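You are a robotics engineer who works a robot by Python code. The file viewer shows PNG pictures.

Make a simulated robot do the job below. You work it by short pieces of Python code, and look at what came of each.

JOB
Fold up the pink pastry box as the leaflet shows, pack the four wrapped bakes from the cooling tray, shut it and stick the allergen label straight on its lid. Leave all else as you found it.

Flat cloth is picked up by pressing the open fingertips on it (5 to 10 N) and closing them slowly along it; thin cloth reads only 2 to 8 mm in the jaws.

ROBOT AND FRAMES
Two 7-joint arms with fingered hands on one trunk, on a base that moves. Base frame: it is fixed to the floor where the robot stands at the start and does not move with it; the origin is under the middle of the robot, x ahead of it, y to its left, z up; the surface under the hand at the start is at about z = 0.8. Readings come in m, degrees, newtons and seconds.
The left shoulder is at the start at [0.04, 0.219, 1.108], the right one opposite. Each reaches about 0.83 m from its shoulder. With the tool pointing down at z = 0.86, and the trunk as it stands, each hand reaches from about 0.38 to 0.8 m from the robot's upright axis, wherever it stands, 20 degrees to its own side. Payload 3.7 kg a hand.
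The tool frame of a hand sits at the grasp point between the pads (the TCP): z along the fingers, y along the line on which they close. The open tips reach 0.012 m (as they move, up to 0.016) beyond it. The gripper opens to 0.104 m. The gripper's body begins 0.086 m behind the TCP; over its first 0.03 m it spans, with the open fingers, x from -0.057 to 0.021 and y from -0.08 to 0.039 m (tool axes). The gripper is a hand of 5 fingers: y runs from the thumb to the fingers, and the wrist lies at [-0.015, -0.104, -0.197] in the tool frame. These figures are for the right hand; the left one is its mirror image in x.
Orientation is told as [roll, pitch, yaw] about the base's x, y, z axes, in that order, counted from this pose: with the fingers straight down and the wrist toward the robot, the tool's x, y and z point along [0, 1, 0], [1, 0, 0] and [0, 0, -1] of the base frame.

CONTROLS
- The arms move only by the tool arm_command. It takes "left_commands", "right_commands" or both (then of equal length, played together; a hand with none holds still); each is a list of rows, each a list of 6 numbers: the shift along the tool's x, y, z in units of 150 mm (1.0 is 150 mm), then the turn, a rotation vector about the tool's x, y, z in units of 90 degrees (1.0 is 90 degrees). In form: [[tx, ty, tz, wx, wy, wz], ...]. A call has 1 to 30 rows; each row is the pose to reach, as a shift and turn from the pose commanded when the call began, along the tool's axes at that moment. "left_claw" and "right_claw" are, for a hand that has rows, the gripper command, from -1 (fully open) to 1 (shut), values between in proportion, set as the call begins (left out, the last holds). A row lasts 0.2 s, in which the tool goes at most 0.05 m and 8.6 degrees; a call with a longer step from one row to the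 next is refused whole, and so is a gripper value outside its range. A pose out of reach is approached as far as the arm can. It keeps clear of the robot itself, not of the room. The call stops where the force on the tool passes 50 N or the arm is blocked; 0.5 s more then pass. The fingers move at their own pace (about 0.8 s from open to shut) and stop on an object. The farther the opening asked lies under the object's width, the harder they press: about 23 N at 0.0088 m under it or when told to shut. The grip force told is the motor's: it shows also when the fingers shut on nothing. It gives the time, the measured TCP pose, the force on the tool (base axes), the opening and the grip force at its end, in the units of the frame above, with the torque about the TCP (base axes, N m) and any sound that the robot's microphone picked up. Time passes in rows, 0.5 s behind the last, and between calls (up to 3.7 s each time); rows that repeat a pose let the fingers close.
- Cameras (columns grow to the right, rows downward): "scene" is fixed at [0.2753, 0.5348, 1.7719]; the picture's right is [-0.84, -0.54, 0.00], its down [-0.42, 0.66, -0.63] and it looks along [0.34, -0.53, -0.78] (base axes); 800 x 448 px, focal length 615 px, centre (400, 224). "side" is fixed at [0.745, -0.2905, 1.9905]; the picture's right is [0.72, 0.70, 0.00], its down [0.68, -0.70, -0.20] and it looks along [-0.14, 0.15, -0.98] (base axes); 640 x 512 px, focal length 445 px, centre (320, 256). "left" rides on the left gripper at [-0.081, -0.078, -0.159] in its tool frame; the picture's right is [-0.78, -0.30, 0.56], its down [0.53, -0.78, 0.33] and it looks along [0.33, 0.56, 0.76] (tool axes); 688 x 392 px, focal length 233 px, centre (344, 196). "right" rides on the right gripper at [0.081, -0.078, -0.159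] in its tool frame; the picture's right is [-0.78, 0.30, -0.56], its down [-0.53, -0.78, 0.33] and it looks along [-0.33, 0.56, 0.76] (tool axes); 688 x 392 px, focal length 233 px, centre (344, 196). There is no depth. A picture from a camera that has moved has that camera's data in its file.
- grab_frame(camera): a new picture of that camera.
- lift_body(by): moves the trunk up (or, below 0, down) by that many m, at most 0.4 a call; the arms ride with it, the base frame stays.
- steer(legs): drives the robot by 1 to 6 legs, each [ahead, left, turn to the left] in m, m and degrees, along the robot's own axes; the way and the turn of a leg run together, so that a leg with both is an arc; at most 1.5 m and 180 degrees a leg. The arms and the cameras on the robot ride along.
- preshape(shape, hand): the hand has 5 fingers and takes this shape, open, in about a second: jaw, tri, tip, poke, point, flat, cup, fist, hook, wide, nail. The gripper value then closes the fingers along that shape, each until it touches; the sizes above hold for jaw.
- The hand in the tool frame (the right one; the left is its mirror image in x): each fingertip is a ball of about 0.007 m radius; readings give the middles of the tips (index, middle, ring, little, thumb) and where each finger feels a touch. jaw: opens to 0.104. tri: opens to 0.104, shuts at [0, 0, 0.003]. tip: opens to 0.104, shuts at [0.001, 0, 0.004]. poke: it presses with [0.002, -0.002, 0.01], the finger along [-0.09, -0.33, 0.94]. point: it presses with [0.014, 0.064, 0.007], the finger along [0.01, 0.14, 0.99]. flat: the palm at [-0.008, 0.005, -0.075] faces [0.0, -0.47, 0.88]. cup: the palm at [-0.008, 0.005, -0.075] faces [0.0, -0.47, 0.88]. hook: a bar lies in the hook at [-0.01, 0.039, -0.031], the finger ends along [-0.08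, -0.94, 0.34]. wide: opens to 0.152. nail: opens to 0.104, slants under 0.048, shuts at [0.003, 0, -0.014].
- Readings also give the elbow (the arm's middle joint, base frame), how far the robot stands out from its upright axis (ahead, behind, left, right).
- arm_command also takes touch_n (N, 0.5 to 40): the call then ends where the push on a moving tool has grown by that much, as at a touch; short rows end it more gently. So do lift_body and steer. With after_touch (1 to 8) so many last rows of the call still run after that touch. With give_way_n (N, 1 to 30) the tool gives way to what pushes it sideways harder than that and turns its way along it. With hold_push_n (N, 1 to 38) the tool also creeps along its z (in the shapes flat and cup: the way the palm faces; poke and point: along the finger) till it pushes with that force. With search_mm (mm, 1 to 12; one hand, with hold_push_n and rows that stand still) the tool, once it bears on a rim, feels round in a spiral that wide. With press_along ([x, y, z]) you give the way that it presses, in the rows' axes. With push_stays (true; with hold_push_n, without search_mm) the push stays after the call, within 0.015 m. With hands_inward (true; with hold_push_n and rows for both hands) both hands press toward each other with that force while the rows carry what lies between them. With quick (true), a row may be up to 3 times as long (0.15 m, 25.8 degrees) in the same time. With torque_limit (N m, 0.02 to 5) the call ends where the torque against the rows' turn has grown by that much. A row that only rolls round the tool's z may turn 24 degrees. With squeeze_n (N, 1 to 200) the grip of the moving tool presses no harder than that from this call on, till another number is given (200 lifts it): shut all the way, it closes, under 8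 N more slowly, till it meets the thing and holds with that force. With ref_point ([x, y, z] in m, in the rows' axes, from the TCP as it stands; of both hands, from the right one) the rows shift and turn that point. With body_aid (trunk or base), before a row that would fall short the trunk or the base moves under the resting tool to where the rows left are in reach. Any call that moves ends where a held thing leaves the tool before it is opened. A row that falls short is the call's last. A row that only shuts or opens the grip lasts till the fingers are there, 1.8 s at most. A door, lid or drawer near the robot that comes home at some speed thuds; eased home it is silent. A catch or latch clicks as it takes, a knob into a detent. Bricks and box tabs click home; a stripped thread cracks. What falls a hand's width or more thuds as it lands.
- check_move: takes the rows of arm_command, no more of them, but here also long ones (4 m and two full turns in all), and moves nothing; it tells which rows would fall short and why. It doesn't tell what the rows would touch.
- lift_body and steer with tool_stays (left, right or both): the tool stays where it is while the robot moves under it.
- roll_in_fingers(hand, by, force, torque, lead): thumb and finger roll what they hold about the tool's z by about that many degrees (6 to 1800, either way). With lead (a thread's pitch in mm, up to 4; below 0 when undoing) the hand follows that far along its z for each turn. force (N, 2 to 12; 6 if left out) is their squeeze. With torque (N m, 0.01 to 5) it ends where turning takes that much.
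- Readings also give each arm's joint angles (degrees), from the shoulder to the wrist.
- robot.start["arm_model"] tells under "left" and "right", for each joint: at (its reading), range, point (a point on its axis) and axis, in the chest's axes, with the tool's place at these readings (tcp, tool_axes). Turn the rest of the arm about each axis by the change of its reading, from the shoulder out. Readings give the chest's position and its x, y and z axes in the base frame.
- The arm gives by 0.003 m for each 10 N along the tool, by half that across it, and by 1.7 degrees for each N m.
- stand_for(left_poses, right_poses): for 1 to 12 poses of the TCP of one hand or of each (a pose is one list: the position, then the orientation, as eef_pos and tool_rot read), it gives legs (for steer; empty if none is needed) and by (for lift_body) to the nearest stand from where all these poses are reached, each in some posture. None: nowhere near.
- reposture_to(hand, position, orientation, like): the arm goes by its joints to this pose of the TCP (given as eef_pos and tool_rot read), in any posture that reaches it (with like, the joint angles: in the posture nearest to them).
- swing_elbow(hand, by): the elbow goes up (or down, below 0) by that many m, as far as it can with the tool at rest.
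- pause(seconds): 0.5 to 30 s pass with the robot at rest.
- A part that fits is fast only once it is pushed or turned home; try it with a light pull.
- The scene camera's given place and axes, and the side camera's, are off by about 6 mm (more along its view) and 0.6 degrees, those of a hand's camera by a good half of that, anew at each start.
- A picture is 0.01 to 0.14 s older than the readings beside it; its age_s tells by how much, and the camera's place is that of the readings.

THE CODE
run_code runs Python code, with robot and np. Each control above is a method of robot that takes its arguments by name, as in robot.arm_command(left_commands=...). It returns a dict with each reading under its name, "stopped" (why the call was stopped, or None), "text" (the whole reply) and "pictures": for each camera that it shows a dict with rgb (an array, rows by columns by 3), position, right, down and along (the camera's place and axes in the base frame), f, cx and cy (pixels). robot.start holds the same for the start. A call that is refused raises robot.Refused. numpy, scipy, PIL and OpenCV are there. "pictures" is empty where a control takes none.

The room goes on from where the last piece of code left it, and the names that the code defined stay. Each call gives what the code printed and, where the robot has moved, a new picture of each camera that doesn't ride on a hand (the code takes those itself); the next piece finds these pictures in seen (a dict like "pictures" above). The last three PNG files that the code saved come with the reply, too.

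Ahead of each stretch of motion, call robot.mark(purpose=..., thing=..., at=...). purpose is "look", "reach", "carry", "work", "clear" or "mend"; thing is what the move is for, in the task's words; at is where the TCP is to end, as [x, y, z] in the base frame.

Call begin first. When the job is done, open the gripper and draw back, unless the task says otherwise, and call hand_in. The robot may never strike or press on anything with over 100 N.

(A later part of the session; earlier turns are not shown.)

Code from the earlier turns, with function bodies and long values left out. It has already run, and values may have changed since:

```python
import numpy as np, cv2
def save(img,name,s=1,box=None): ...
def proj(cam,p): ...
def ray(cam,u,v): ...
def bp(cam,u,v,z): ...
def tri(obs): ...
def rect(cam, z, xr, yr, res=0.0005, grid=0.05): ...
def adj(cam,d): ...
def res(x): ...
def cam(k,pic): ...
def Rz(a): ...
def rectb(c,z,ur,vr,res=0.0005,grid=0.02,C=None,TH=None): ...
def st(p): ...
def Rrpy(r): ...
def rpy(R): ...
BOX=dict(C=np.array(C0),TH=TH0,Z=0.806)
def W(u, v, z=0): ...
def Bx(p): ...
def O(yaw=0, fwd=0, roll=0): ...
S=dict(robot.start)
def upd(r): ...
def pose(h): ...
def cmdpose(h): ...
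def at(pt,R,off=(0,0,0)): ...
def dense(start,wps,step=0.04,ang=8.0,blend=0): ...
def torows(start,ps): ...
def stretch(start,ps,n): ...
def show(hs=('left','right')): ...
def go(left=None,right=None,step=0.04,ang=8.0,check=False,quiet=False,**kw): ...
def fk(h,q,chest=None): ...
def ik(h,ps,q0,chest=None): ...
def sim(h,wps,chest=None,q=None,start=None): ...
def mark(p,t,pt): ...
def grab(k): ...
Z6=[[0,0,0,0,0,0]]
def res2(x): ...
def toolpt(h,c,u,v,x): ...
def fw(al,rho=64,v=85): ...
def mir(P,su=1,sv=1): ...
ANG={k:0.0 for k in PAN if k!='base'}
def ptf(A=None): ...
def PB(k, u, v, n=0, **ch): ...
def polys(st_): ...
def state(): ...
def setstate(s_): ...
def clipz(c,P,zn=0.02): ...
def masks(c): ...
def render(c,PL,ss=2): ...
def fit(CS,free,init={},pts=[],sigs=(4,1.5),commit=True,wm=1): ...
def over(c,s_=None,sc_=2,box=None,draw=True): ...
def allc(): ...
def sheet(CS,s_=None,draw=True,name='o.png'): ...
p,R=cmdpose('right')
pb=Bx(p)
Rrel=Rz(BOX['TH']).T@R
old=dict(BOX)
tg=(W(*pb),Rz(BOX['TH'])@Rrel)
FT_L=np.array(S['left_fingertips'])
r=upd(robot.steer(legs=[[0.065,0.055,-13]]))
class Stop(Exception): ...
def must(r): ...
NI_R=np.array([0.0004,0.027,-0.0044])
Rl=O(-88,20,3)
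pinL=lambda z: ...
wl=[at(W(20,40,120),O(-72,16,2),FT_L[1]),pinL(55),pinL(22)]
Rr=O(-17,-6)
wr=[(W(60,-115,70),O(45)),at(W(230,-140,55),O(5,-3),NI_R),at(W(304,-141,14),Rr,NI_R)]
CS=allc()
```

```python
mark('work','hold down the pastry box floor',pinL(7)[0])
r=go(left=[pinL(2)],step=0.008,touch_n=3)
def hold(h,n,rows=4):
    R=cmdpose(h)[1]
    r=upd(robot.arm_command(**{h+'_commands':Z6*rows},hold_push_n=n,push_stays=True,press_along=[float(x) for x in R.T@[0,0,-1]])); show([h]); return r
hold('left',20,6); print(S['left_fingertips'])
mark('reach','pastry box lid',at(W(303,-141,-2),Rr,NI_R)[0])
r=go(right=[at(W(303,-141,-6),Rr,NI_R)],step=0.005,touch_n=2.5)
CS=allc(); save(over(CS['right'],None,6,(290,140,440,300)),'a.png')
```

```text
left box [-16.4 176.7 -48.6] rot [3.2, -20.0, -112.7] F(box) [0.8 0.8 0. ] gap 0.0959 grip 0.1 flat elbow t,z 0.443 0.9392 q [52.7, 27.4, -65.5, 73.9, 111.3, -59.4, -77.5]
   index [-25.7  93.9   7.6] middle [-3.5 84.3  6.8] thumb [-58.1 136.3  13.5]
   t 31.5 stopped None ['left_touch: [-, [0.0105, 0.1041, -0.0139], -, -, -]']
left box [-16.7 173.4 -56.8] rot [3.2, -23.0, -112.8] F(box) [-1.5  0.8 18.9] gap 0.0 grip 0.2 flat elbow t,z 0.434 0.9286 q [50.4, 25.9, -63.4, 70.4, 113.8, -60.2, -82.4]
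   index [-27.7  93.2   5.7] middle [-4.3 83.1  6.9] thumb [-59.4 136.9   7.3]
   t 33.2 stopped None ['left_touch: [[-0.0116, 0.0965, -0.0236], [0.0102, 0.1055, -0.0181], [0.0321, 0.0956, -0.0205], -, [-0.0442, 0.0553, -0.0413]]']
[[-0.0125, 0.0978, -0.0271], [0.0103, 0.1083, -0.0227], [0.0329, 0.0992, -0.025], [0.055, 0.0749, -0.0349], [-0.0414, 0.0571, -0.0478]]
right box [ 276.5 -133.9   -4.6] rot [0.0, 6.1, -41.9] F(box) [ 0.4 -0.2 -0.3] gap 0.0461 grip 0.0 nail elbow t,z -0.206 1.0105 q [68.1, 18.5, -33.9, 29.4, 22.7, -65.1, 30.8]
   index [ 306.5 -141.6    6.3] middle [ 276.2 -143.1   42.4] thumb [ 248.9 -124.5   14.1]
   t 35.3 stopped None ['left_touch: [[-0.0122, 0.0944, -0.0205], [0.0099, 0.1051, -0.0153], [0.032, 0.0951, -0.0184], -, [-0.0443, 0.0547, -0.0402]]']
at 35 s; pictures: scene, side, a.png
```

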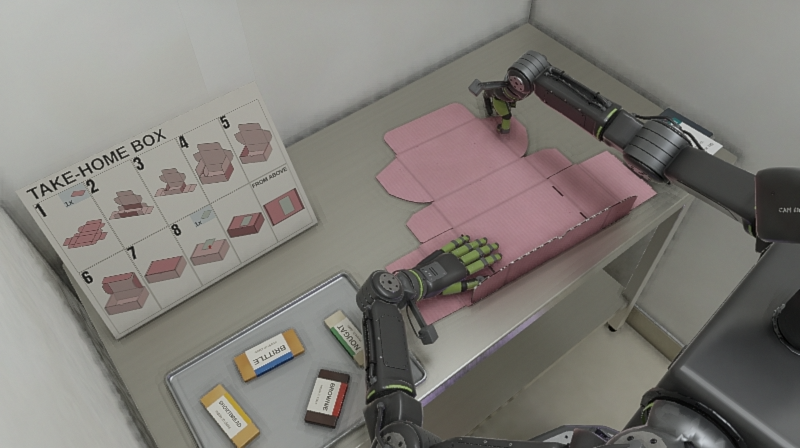

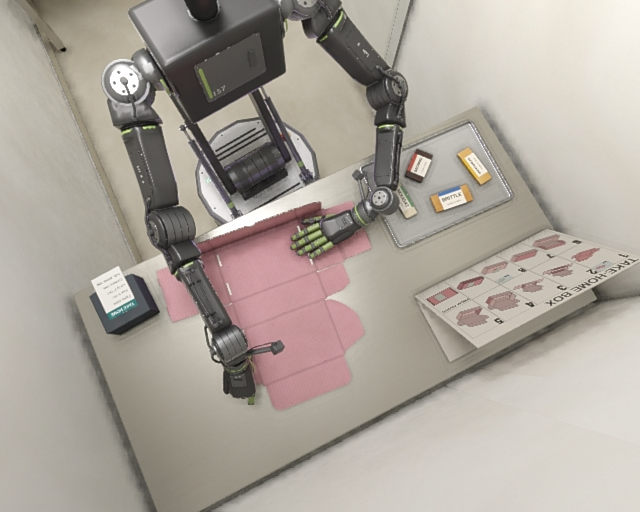

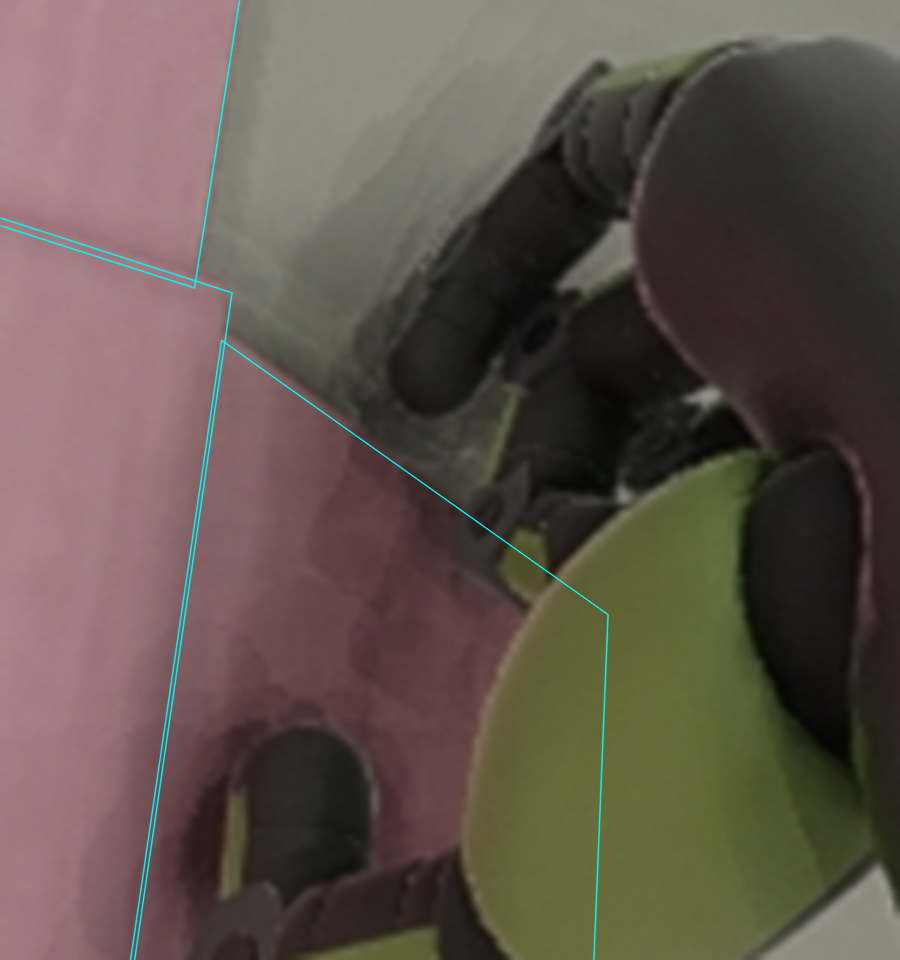

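```python
def down(h): return [float(x) for x in cmdpose(h)[1].T@[0,0,-1]]
r=upd(robot.arm_command(right_commands=Z6*4,hold_push_n=3,press_along=down('right'))); show(['right']); print(S['right_fingertips'],S.get('right_mean force'))
def rel(h,d,n=1,hold_=0):
    R=cmdpose(h)[1]; t=R.T@(Rz(BOX['TH'])@np.array(d,float)/1000)/0.15
    rows=[[*map(float,t*(i+1)/n),0,0,0] for i in range(n)]
    return rows+rows[-1:]*hold_
mark('work','get the nail under the lid',pose('right')[0]+Rz(BOX['TH'])@[-0.011,0.0035,0])
r=upd(robot.arm_command(right_commands=rel('right',[-11,3.5,0],5,2),hold_push_n=3,press_along=down('right'))); show(['right']); print(S['right_fingertips'],S.get('right_mean force'))
CS=allc(); save(over(CS['right'],None,6,(290,140,440,300)),'a.png')
```

```text
right box [ 279.2 -133.    -6.2] rot [0.1, 5.6, -41.9] F(box) [ 0.7 -1.2  3.2] gap 0.0459 grip 0.1 nail elbow t,z -0.208 1.0081 q [67.7, 18.6, -33.8, 29.7, 22.6, -64.5, 31.1]
   index [ 309.1 -140.7    4.9] middle [ 278.5 -142.1   40.8] thumb [ 251.5 -123.5   12.2]
   t 36.6 stopped None ['left_touch: [[-0.0116, 0.0936, -0.0213], [0.0114, 0.1047, -0.0164], [0.0317, 0.0945, -0.0192], -, [-0.043, 0.0552, -0.0401]]', 'right_touch: [[0.0048, 0.0268, -0.0075], -, -, -, -]']
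[[0.0014, 0.0296, -0.0141], [-0.0088, -0.0026, -0.047], [-0.0254, -0.0066, -0.056], [-0.037, -0.008, -0.0628], [0.001, -0.0309, -0.0155]] [0.03, -0.35, 2.05]
right box [ 268.7 -130.3   -3.9] rot [0.1, 5.5, -41.8] F(box) [ 5.7 -2.   2.1] gap 0.0474 grip 0.1 nail elbow t,z -0.22 0.9938 q [64.1, 20.9, -33.6, 38.8, 22.3, -68.7, 33.6]
   index [ 300.4 -138.7    5.5] middle [ 267.9 -139.3   43.1] thumb [ 241.  -120.8   14.5]
   t 38.5 stopped None ['left_touch: [[-0.0121, 0.0947, -0.0215], [0.0104, 0.1051, -0.0158], [0.0328, 0.0946, -0.0185], -, [-0.0398, 0.0544, -0.0408]]', 'right_touch: [[0.0012, 0.0298, -0.0079], -, -, -, -]']
[[0.0012, 0.0317, -0.0125], [-0.0088, -0.0026, -0.047], [-0.0254, -0.0066, -0.056], [-0.037, -0.008, -0.0628], [0.001, -0.0309, -0.0155]] [3.45, -2.33, 3.86]
at 38 s; pictures: scene, side, a.png
```

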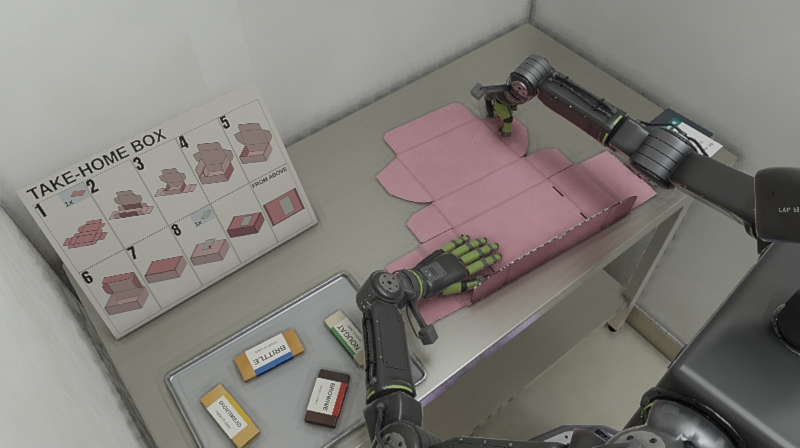

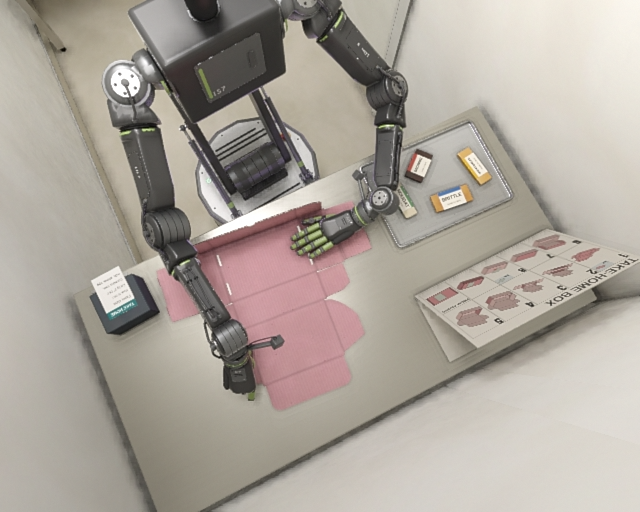

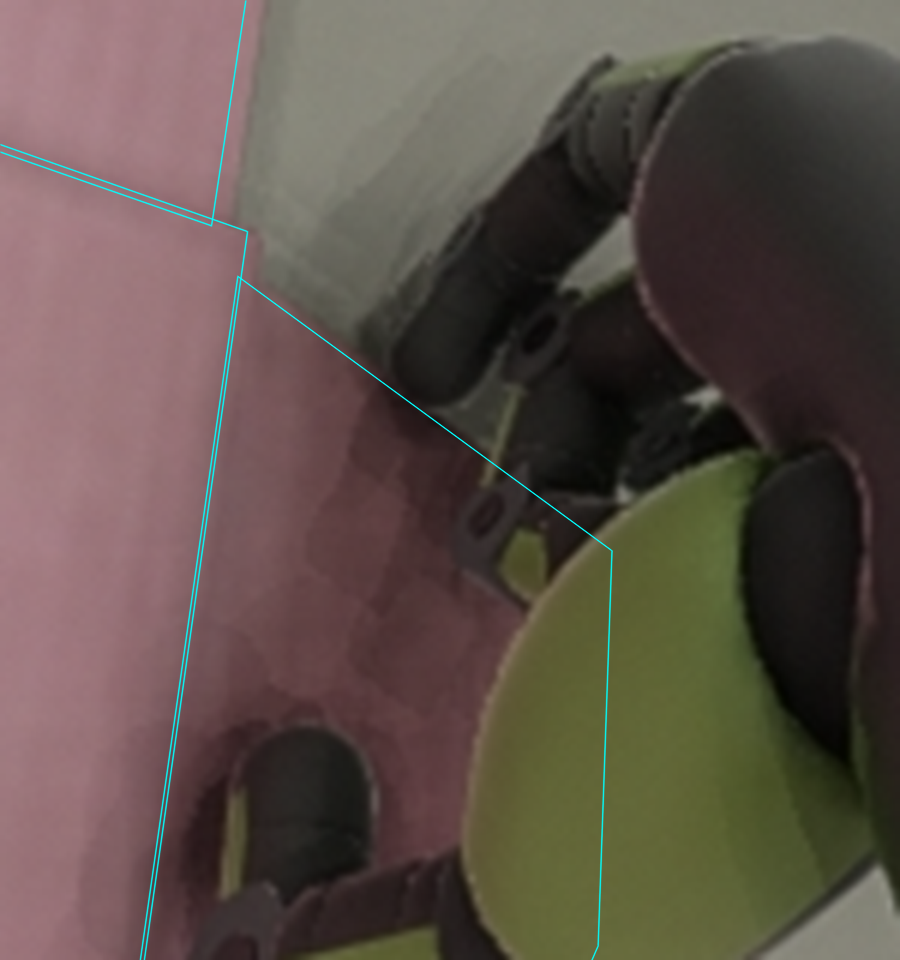

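```python
mark('work','fold up the back wall with the lid',pose('right')[0]+[0,0,0.028])
R=cmdpose('right')[1]
def relpath(h,ds):
    R=cmdpose(h)[1]; return [[*map(float,R.T@(Rz(BOX['TH'])@np.array(d,float)/1000)/0.15),0,0,0] for d in ds]
r=upd(robot.arm_command(right_commands=relpath('right',[(0,0,4),(-0.3,0,9),(-0.8,0,15),(-1.5,0,22),(-2.3,0,28),(-2.3,0,28),(-2.3,0,28)]))); show(['right']); print(S['right_fingertips'],S.get('right_mean force'))
CS=allc(); save(over(CS['right'],None,6,(290,140,440,300)),'a.png'); sheet(CS)
```

```text
right box [ 264.8 -133.4   21.4] rot [-0.1, 5.8, -42.1] F(box) [ 4.8 -4.3 -0.2] gap 0.0453 grip 0.0 nail elbow t,z -0.226 1.0018 q [65.2, 22.1, -33.0, 42.3, 22.6, -73.1, 33.5]
   index [ 294.4 -140.9   32.2] middle [ 264.2 -142.4   68.4] thumb [ 237.2 -123.8   39.9]
   t 40.2 stopped None ['left_touch: [[-0.0119, 0.0946, -0.0217], [0.0096, 0.1035, -0.0149], -, -, [-0.0412, 0.0541, -0.0409]]', 'right_touch: [[-0.0031, 0.026, -0.0075], -, -, -, -]']
[[0.0016, 0.0293, -0.0138], [-0.0088, -0.0026, -0.047], [-0.0254, -0.0066, -0.056], [-0.037, -0.008, -0.0628], [0.001, -0.0309, -0.0155]] [3.19, -6.04, 0.25]
at 40 s; pictures: scene, side, a.png, o.png
```

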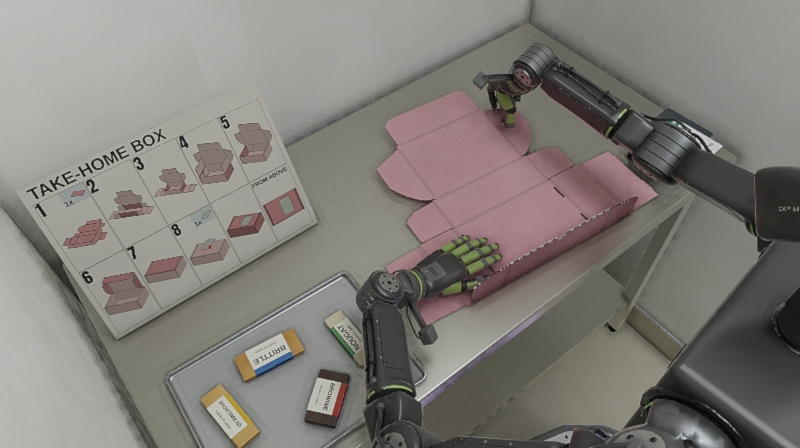

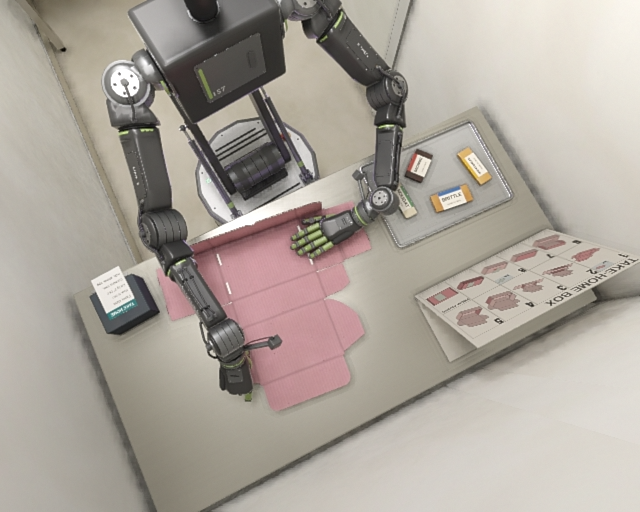

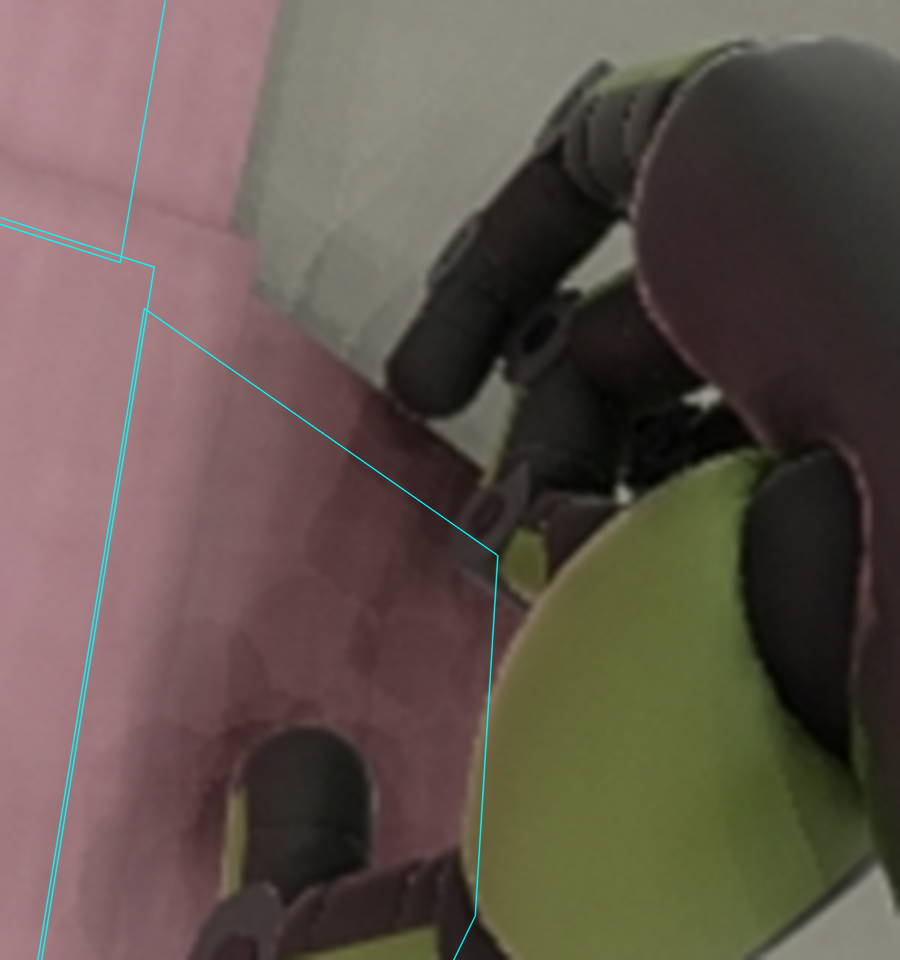

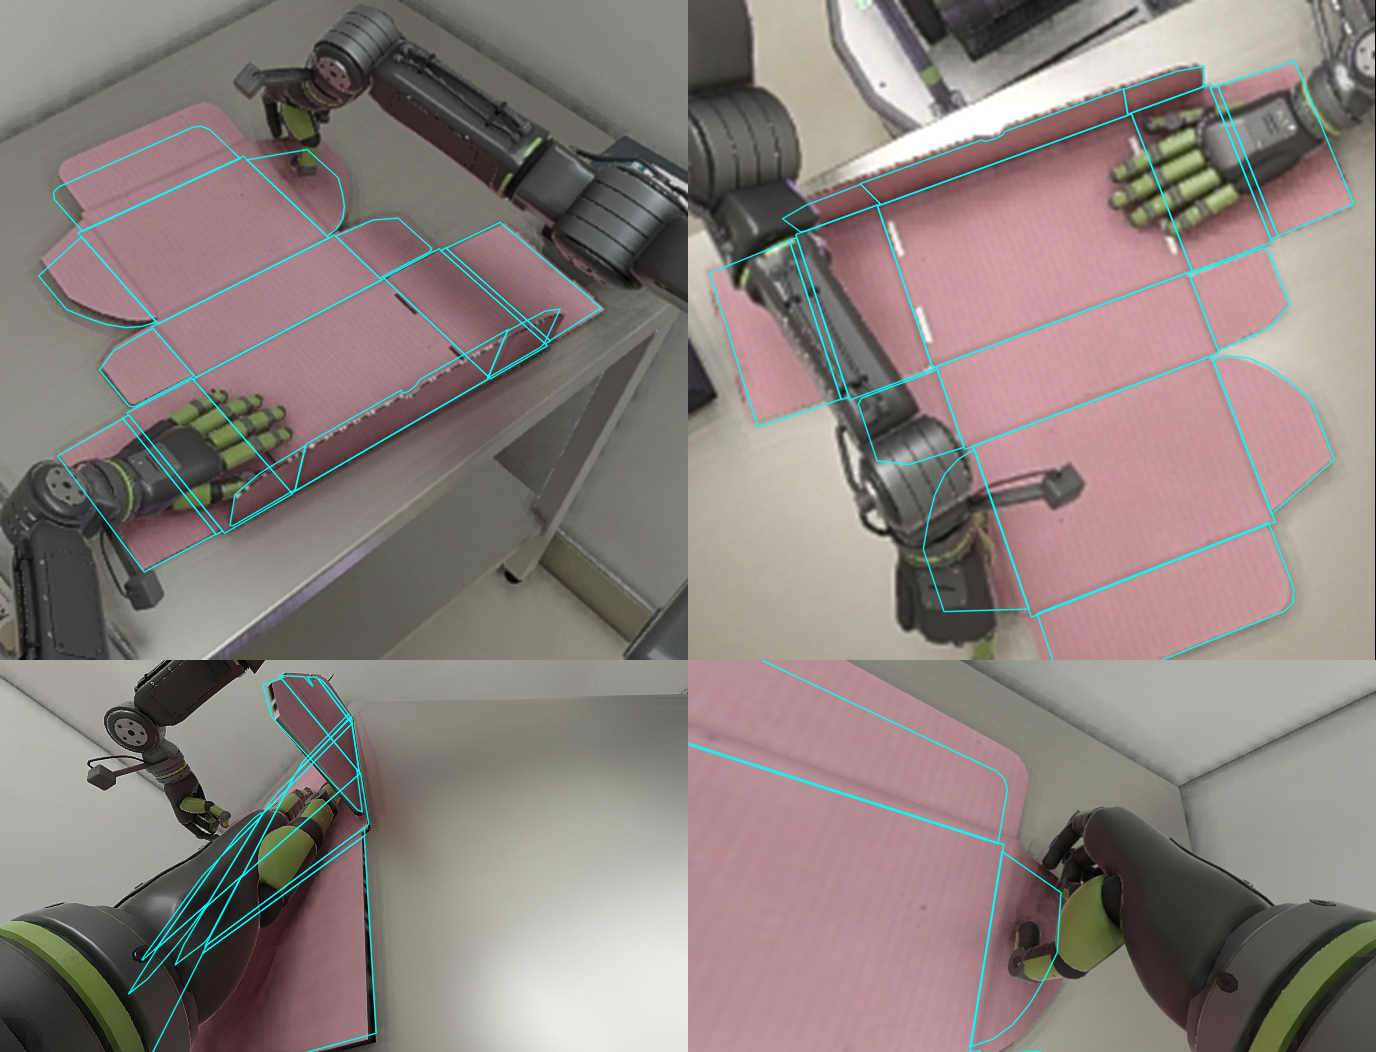

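```python
s_=fit(CS,['x','y','th','B','lid','wR','tuck'],dict(B=2,lid=8))
p,R=pose('right'); print(Bx(p+R@[-0.0,0.026,-0.0075]), PB('wR',296,-138), PB('wR',294,-144))
sheet(CS)
```

```text
{'x': 475.7, 'y': -218.4, 'th': -25.5, 'B': 11.0, 'lid': -6.4, 'wR': -13.5, 'tuck': 4.5}
[ 294.48672853 -137.76282746   26.23413022] [ 294.60294967 -137.27824164   20.01612745] [ 292.72237345 -143.11168202   18.455869  ]
at 40 s; pictures: o.png
```

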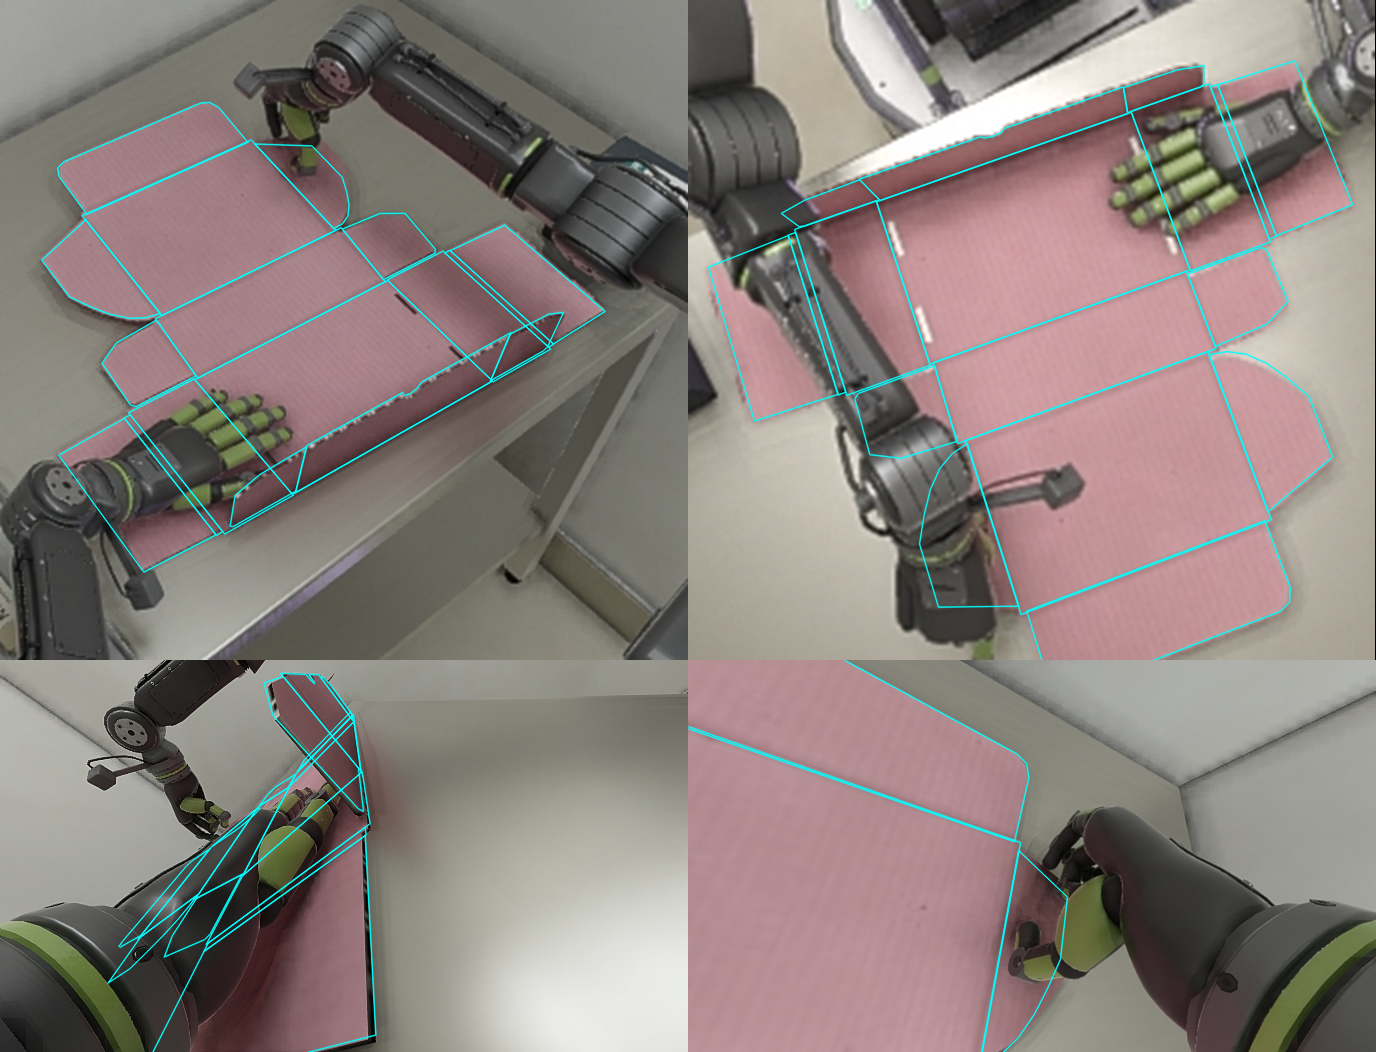

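```python
BOX.update(C=np.array([0.4782,-0.2197]),TH=np.radians(-25.05)); ANG.update(B=0,lid=0,wR=0,tuck=0,F=88.5)
s_=fit({k:CS[k] for k in('scene','side','right')},['B','lid','wR'],dict(B=1,lid=9))
print(Bx(p+R@[-0.0,0.026,-0.0075]), PB('wR',296,-138), PB('wR',294,-144))
sheet(CS)
```

```text
{'B': 18.3, 'lid': -14.9, 'wR': -19.4}
[ 290.56326268 -139.97987112   26.23413022] [ 292.31655643 -136.52664477   24.23631512] [ 290.43961983 -142.18663971   22.12881276]
at 40 s; pictures: o.png
```

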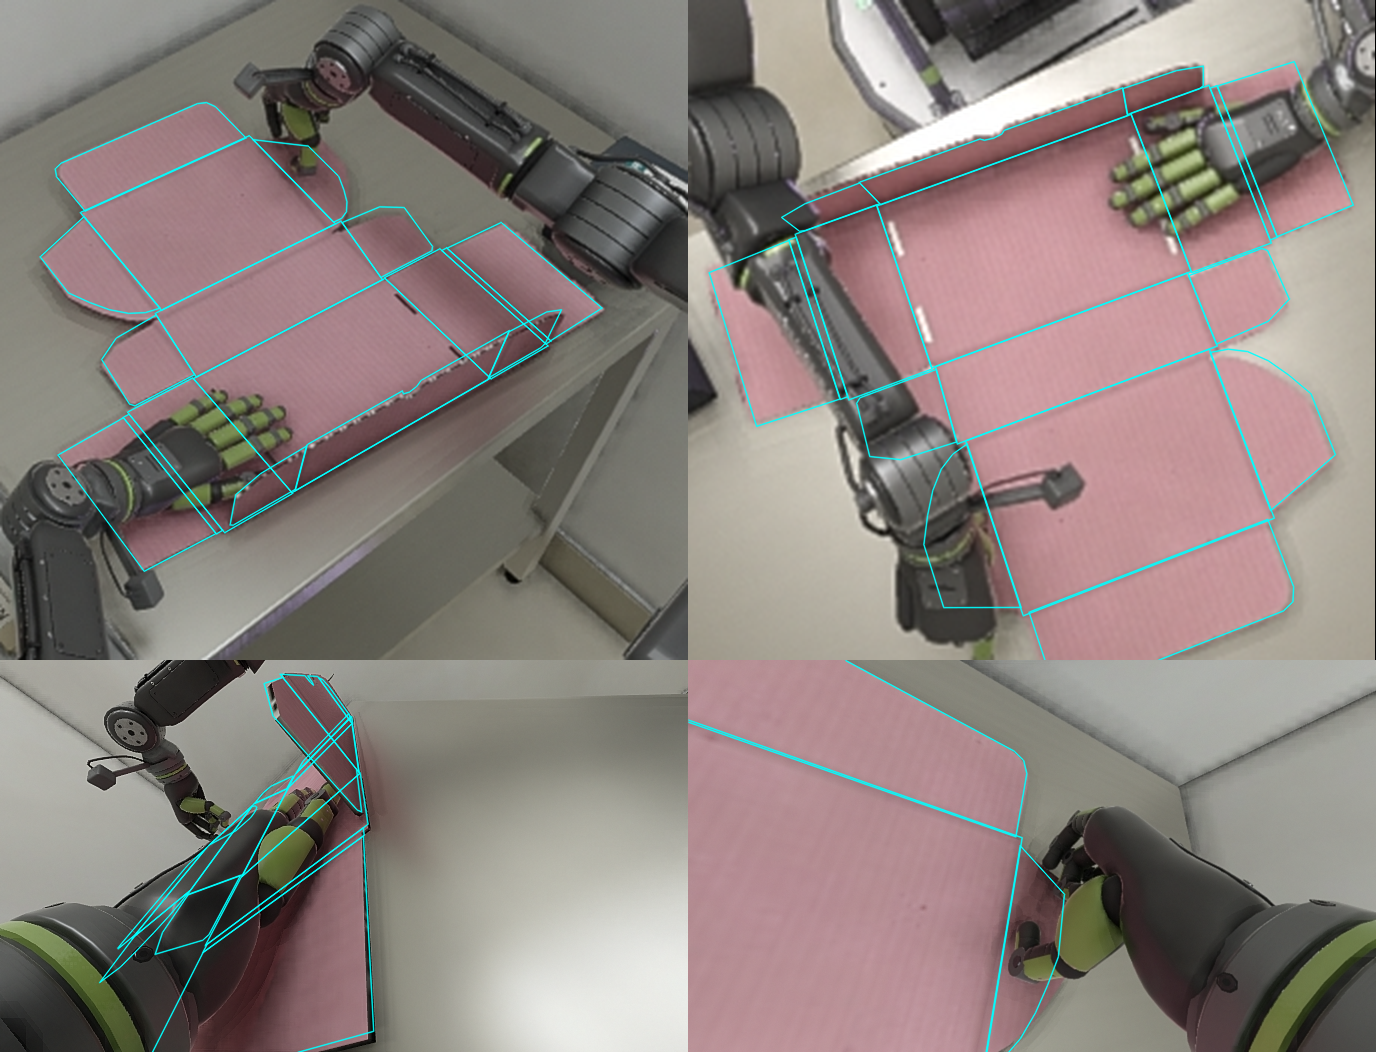

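```python
def mview(CS):
    ims=[]
    for k in('scene','side','left','right'):
        pk,kn=masks(CS[k]); im=np.zeros((512,800,3),np.uint8); h,w=pk.shape
        im[:h,:w,0]=pk*255; im[:h,:w,2]=(~kn)*255; im[:h,:w,1]=CS[k]['rgb'][...,1]//2; ims.append(im)
    save(np.vstack([np.hstack(ims[:2]),np.hstack(ims[2:])]),'m.png')
mview(CS)
ANG.update(B=0,lid=10.5,wR=2); sheet(CS)
```

```text
at 40 s; pictures: m.png, o.png
```

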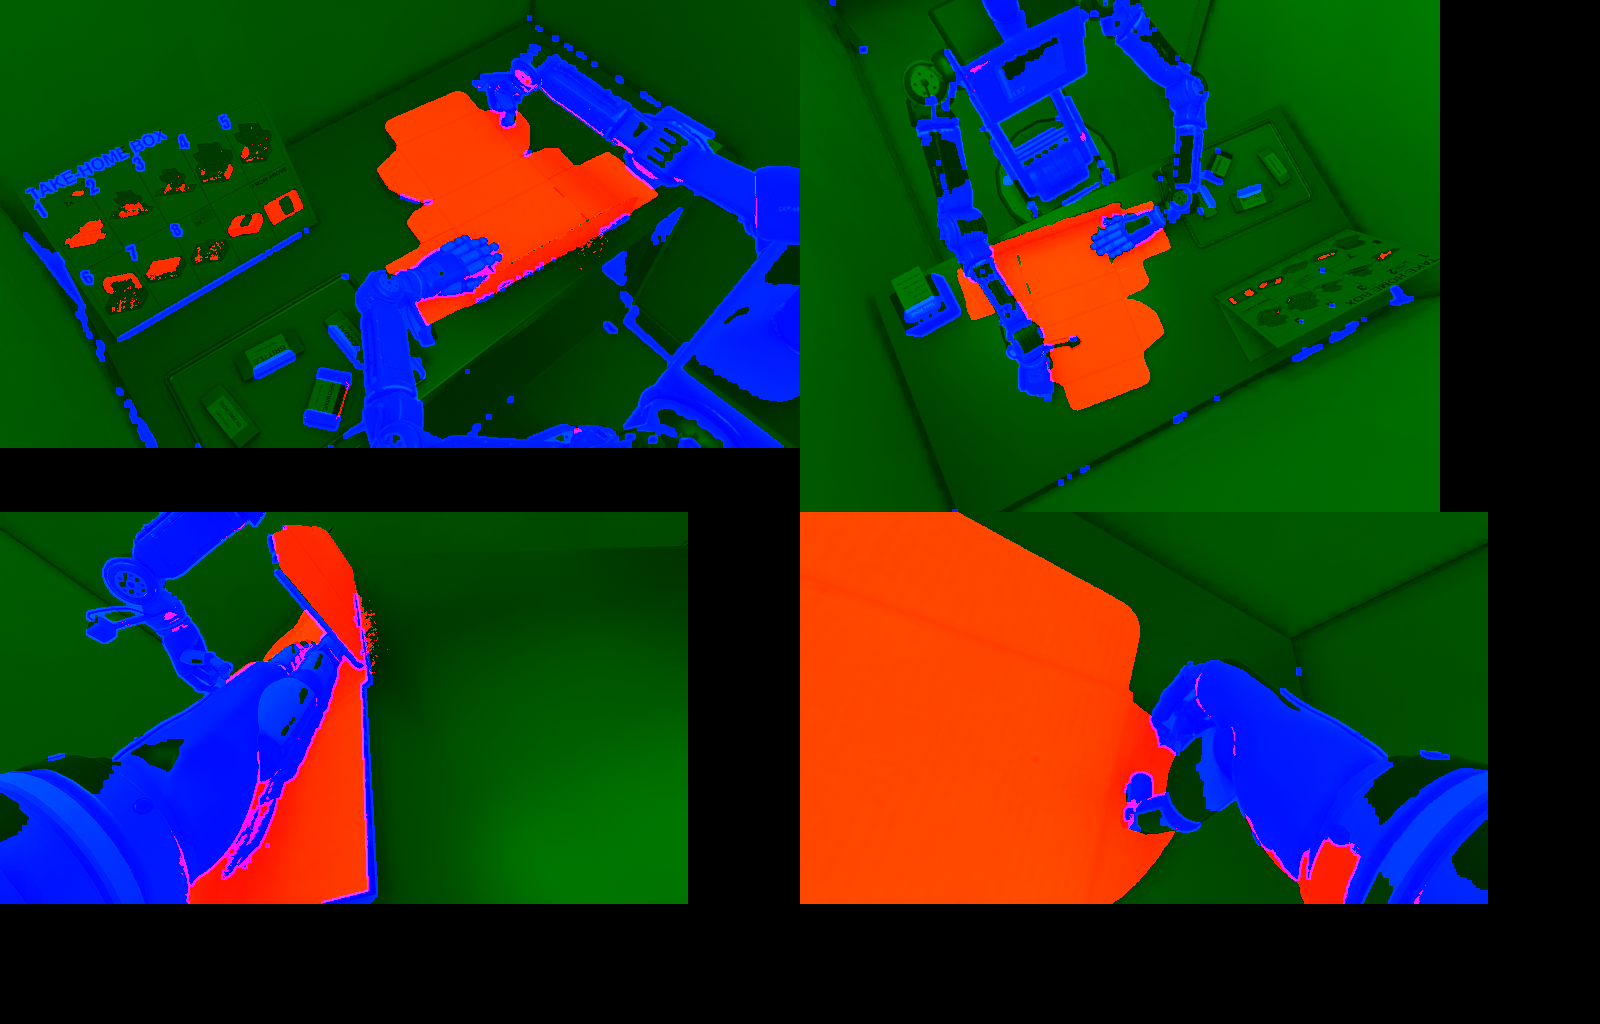

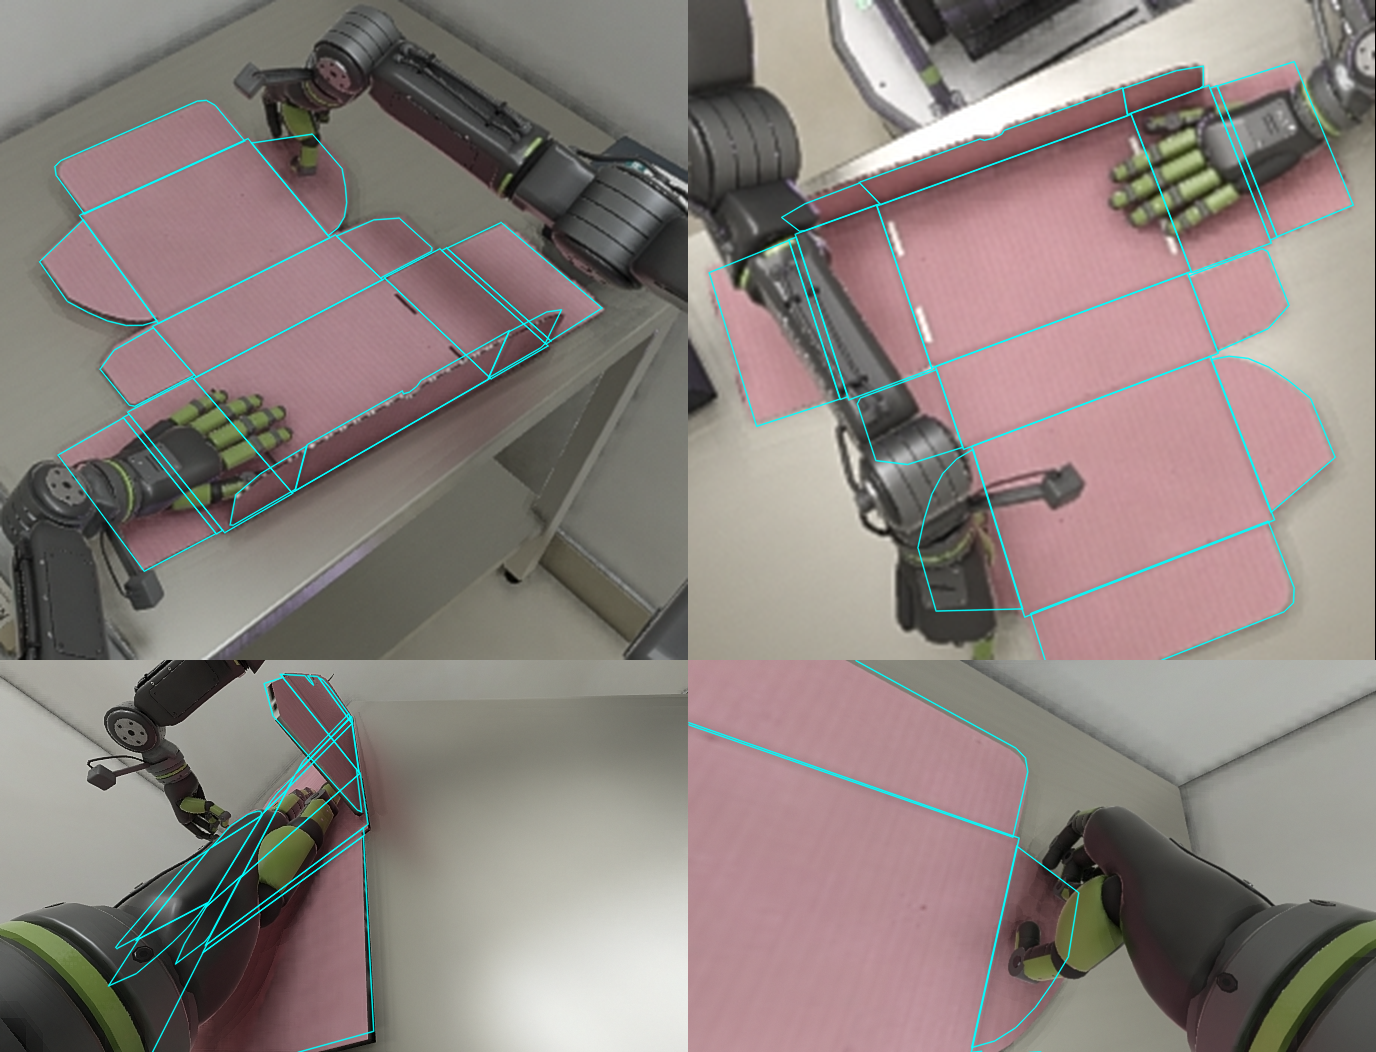

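```python
def masks(c):
    im=cv2.GaussianBlur(np.ascontiguousarray(c['rgb']),(3,3),0.6).astype(float); r,g,b=im[...,0],im[...,1],im[...,2]
    pk=((r-g)/(r+1)>0.12)&(b>g-4)&(r>62)
    unk=(((im.max(2)<80)|(g>r+8)|((g-b)/(g+1)>0.25))&~pk).astype(np.uint8)
    unk=cv2.morphologyEx(unk,cv2.MORPH_CLOSE,np.ones((7,7),np.uint8))
    for h in('left','right'):
        js=fk(h,S[h+'_joint angles'])[2]; p,R=pose(h); sx=1 if h=='right' else -1
        T=lambda x,y,z:p+R@[x*sx,y,z]
        for a_,b_,rad in((js[1],js[3],0.06),(js[3],js[5],0.05),(js[5],T(-0.015,-0.045,-0.12),0.042),(T(-0.015,-0.045,-0.12),T(-0.015,0.005,-0.085),0.033),(T(0.081,-0.078,-0.159),js[6],0.012),(T(0.085,-0.084,-0.17),T(0.081,-0.078,-0.159),0.024)):
            for t in np.linspace(0,1,12):
                q=a_+(b_-a_)*t; z=(q-c['position'])@c['along']
                if z>0.06 or (z>0.03 and rad>0.03):
                    u,v=proj(c,q)
                    if abs(u)<3000 and abs(v)<3000: cv2.circle(unk,(int(u),int(v)),int(c['f']*rad/z),1,-1)
    unk=cv2.dilate(unk,np.ones((5,5),np.uint8))>0
    return pk.astype(np.float32),~unk
NI_R=np.array([0.0,0.026,-0.0075])
def lidpt(B,ph,rho=136.1,n=0,v=-140):
    a,b=np.radians(B),np.radians(B+ph)
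    return W(79+78*np.cos(a)+rho*np.cos(b)-n*np.sin(b),v,78*np.sin(a)+rho*np.sin(b)+n*np.cos(b))
def lidR(al): return O(-17*max(np.cos(np.radians(al)),0),-6-19*min(max((al-11)/70,0),1))
seq=[(3,11.3),(7,12),(12,14),(17,17),(22,20.5),(27,24),(32,28),(37,31.5),(42,34.5),(47,36)]
arc=[at(lidpt(B,ph),lidR(B+ph),NI_R) for B,ph in seq]
sim('right',arc[-1:])
mark('work','fold up the back wall with the lid',arc[-1][0])
r=go(right=arc+arc[-1:]*2,step=0.03); print(S['right_fingertips'][0],S.get('right_mean force'))
CS=allc(); fit(CS,['B','lid','wR'],dict(B=47,lid=36,wR=5)); sheet(CS); save(over(CS['right'],None,6,(290,140,440,300),False),'a.png')
```

```text
right [  78.   39.  -44.   70.   58. -112.   30.] err 0.0 elbow [ 0.26 -0.42  1.07] t -0.31
right box [ 123.8 -136.4  197.3] rot [0.3, 24.9, -26.7] F(box) [ 0.7 -0.2 -0.2] gap 0.0455 grip 0.1 nail elbow t,z -0.296 1.0595 q [75.2, 36.3, -36.0, 70.7, 51.7, -115.4, 28.3]
   index [ 156.2 -135.8  197.5] middle [ 140.9 -146.   241. ] thumb [ 102.3 -134.9  224.4]
   t 42.8 stopped None ['left_touch: [[-0.0124, 0.0936, -0.0208], [0.01, 0.1043, -0.0147], -, -, [-0.0421, 0.0541, -0.0412]]']
[0.0016, 0.0293, -0.0138] [-0.51, 0.3, -0.16]
{'B': -9.7, 'lid': 77.4, 'wR': -33.0}
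at 43 s; pictures: scene, side, o.png, a.png
```

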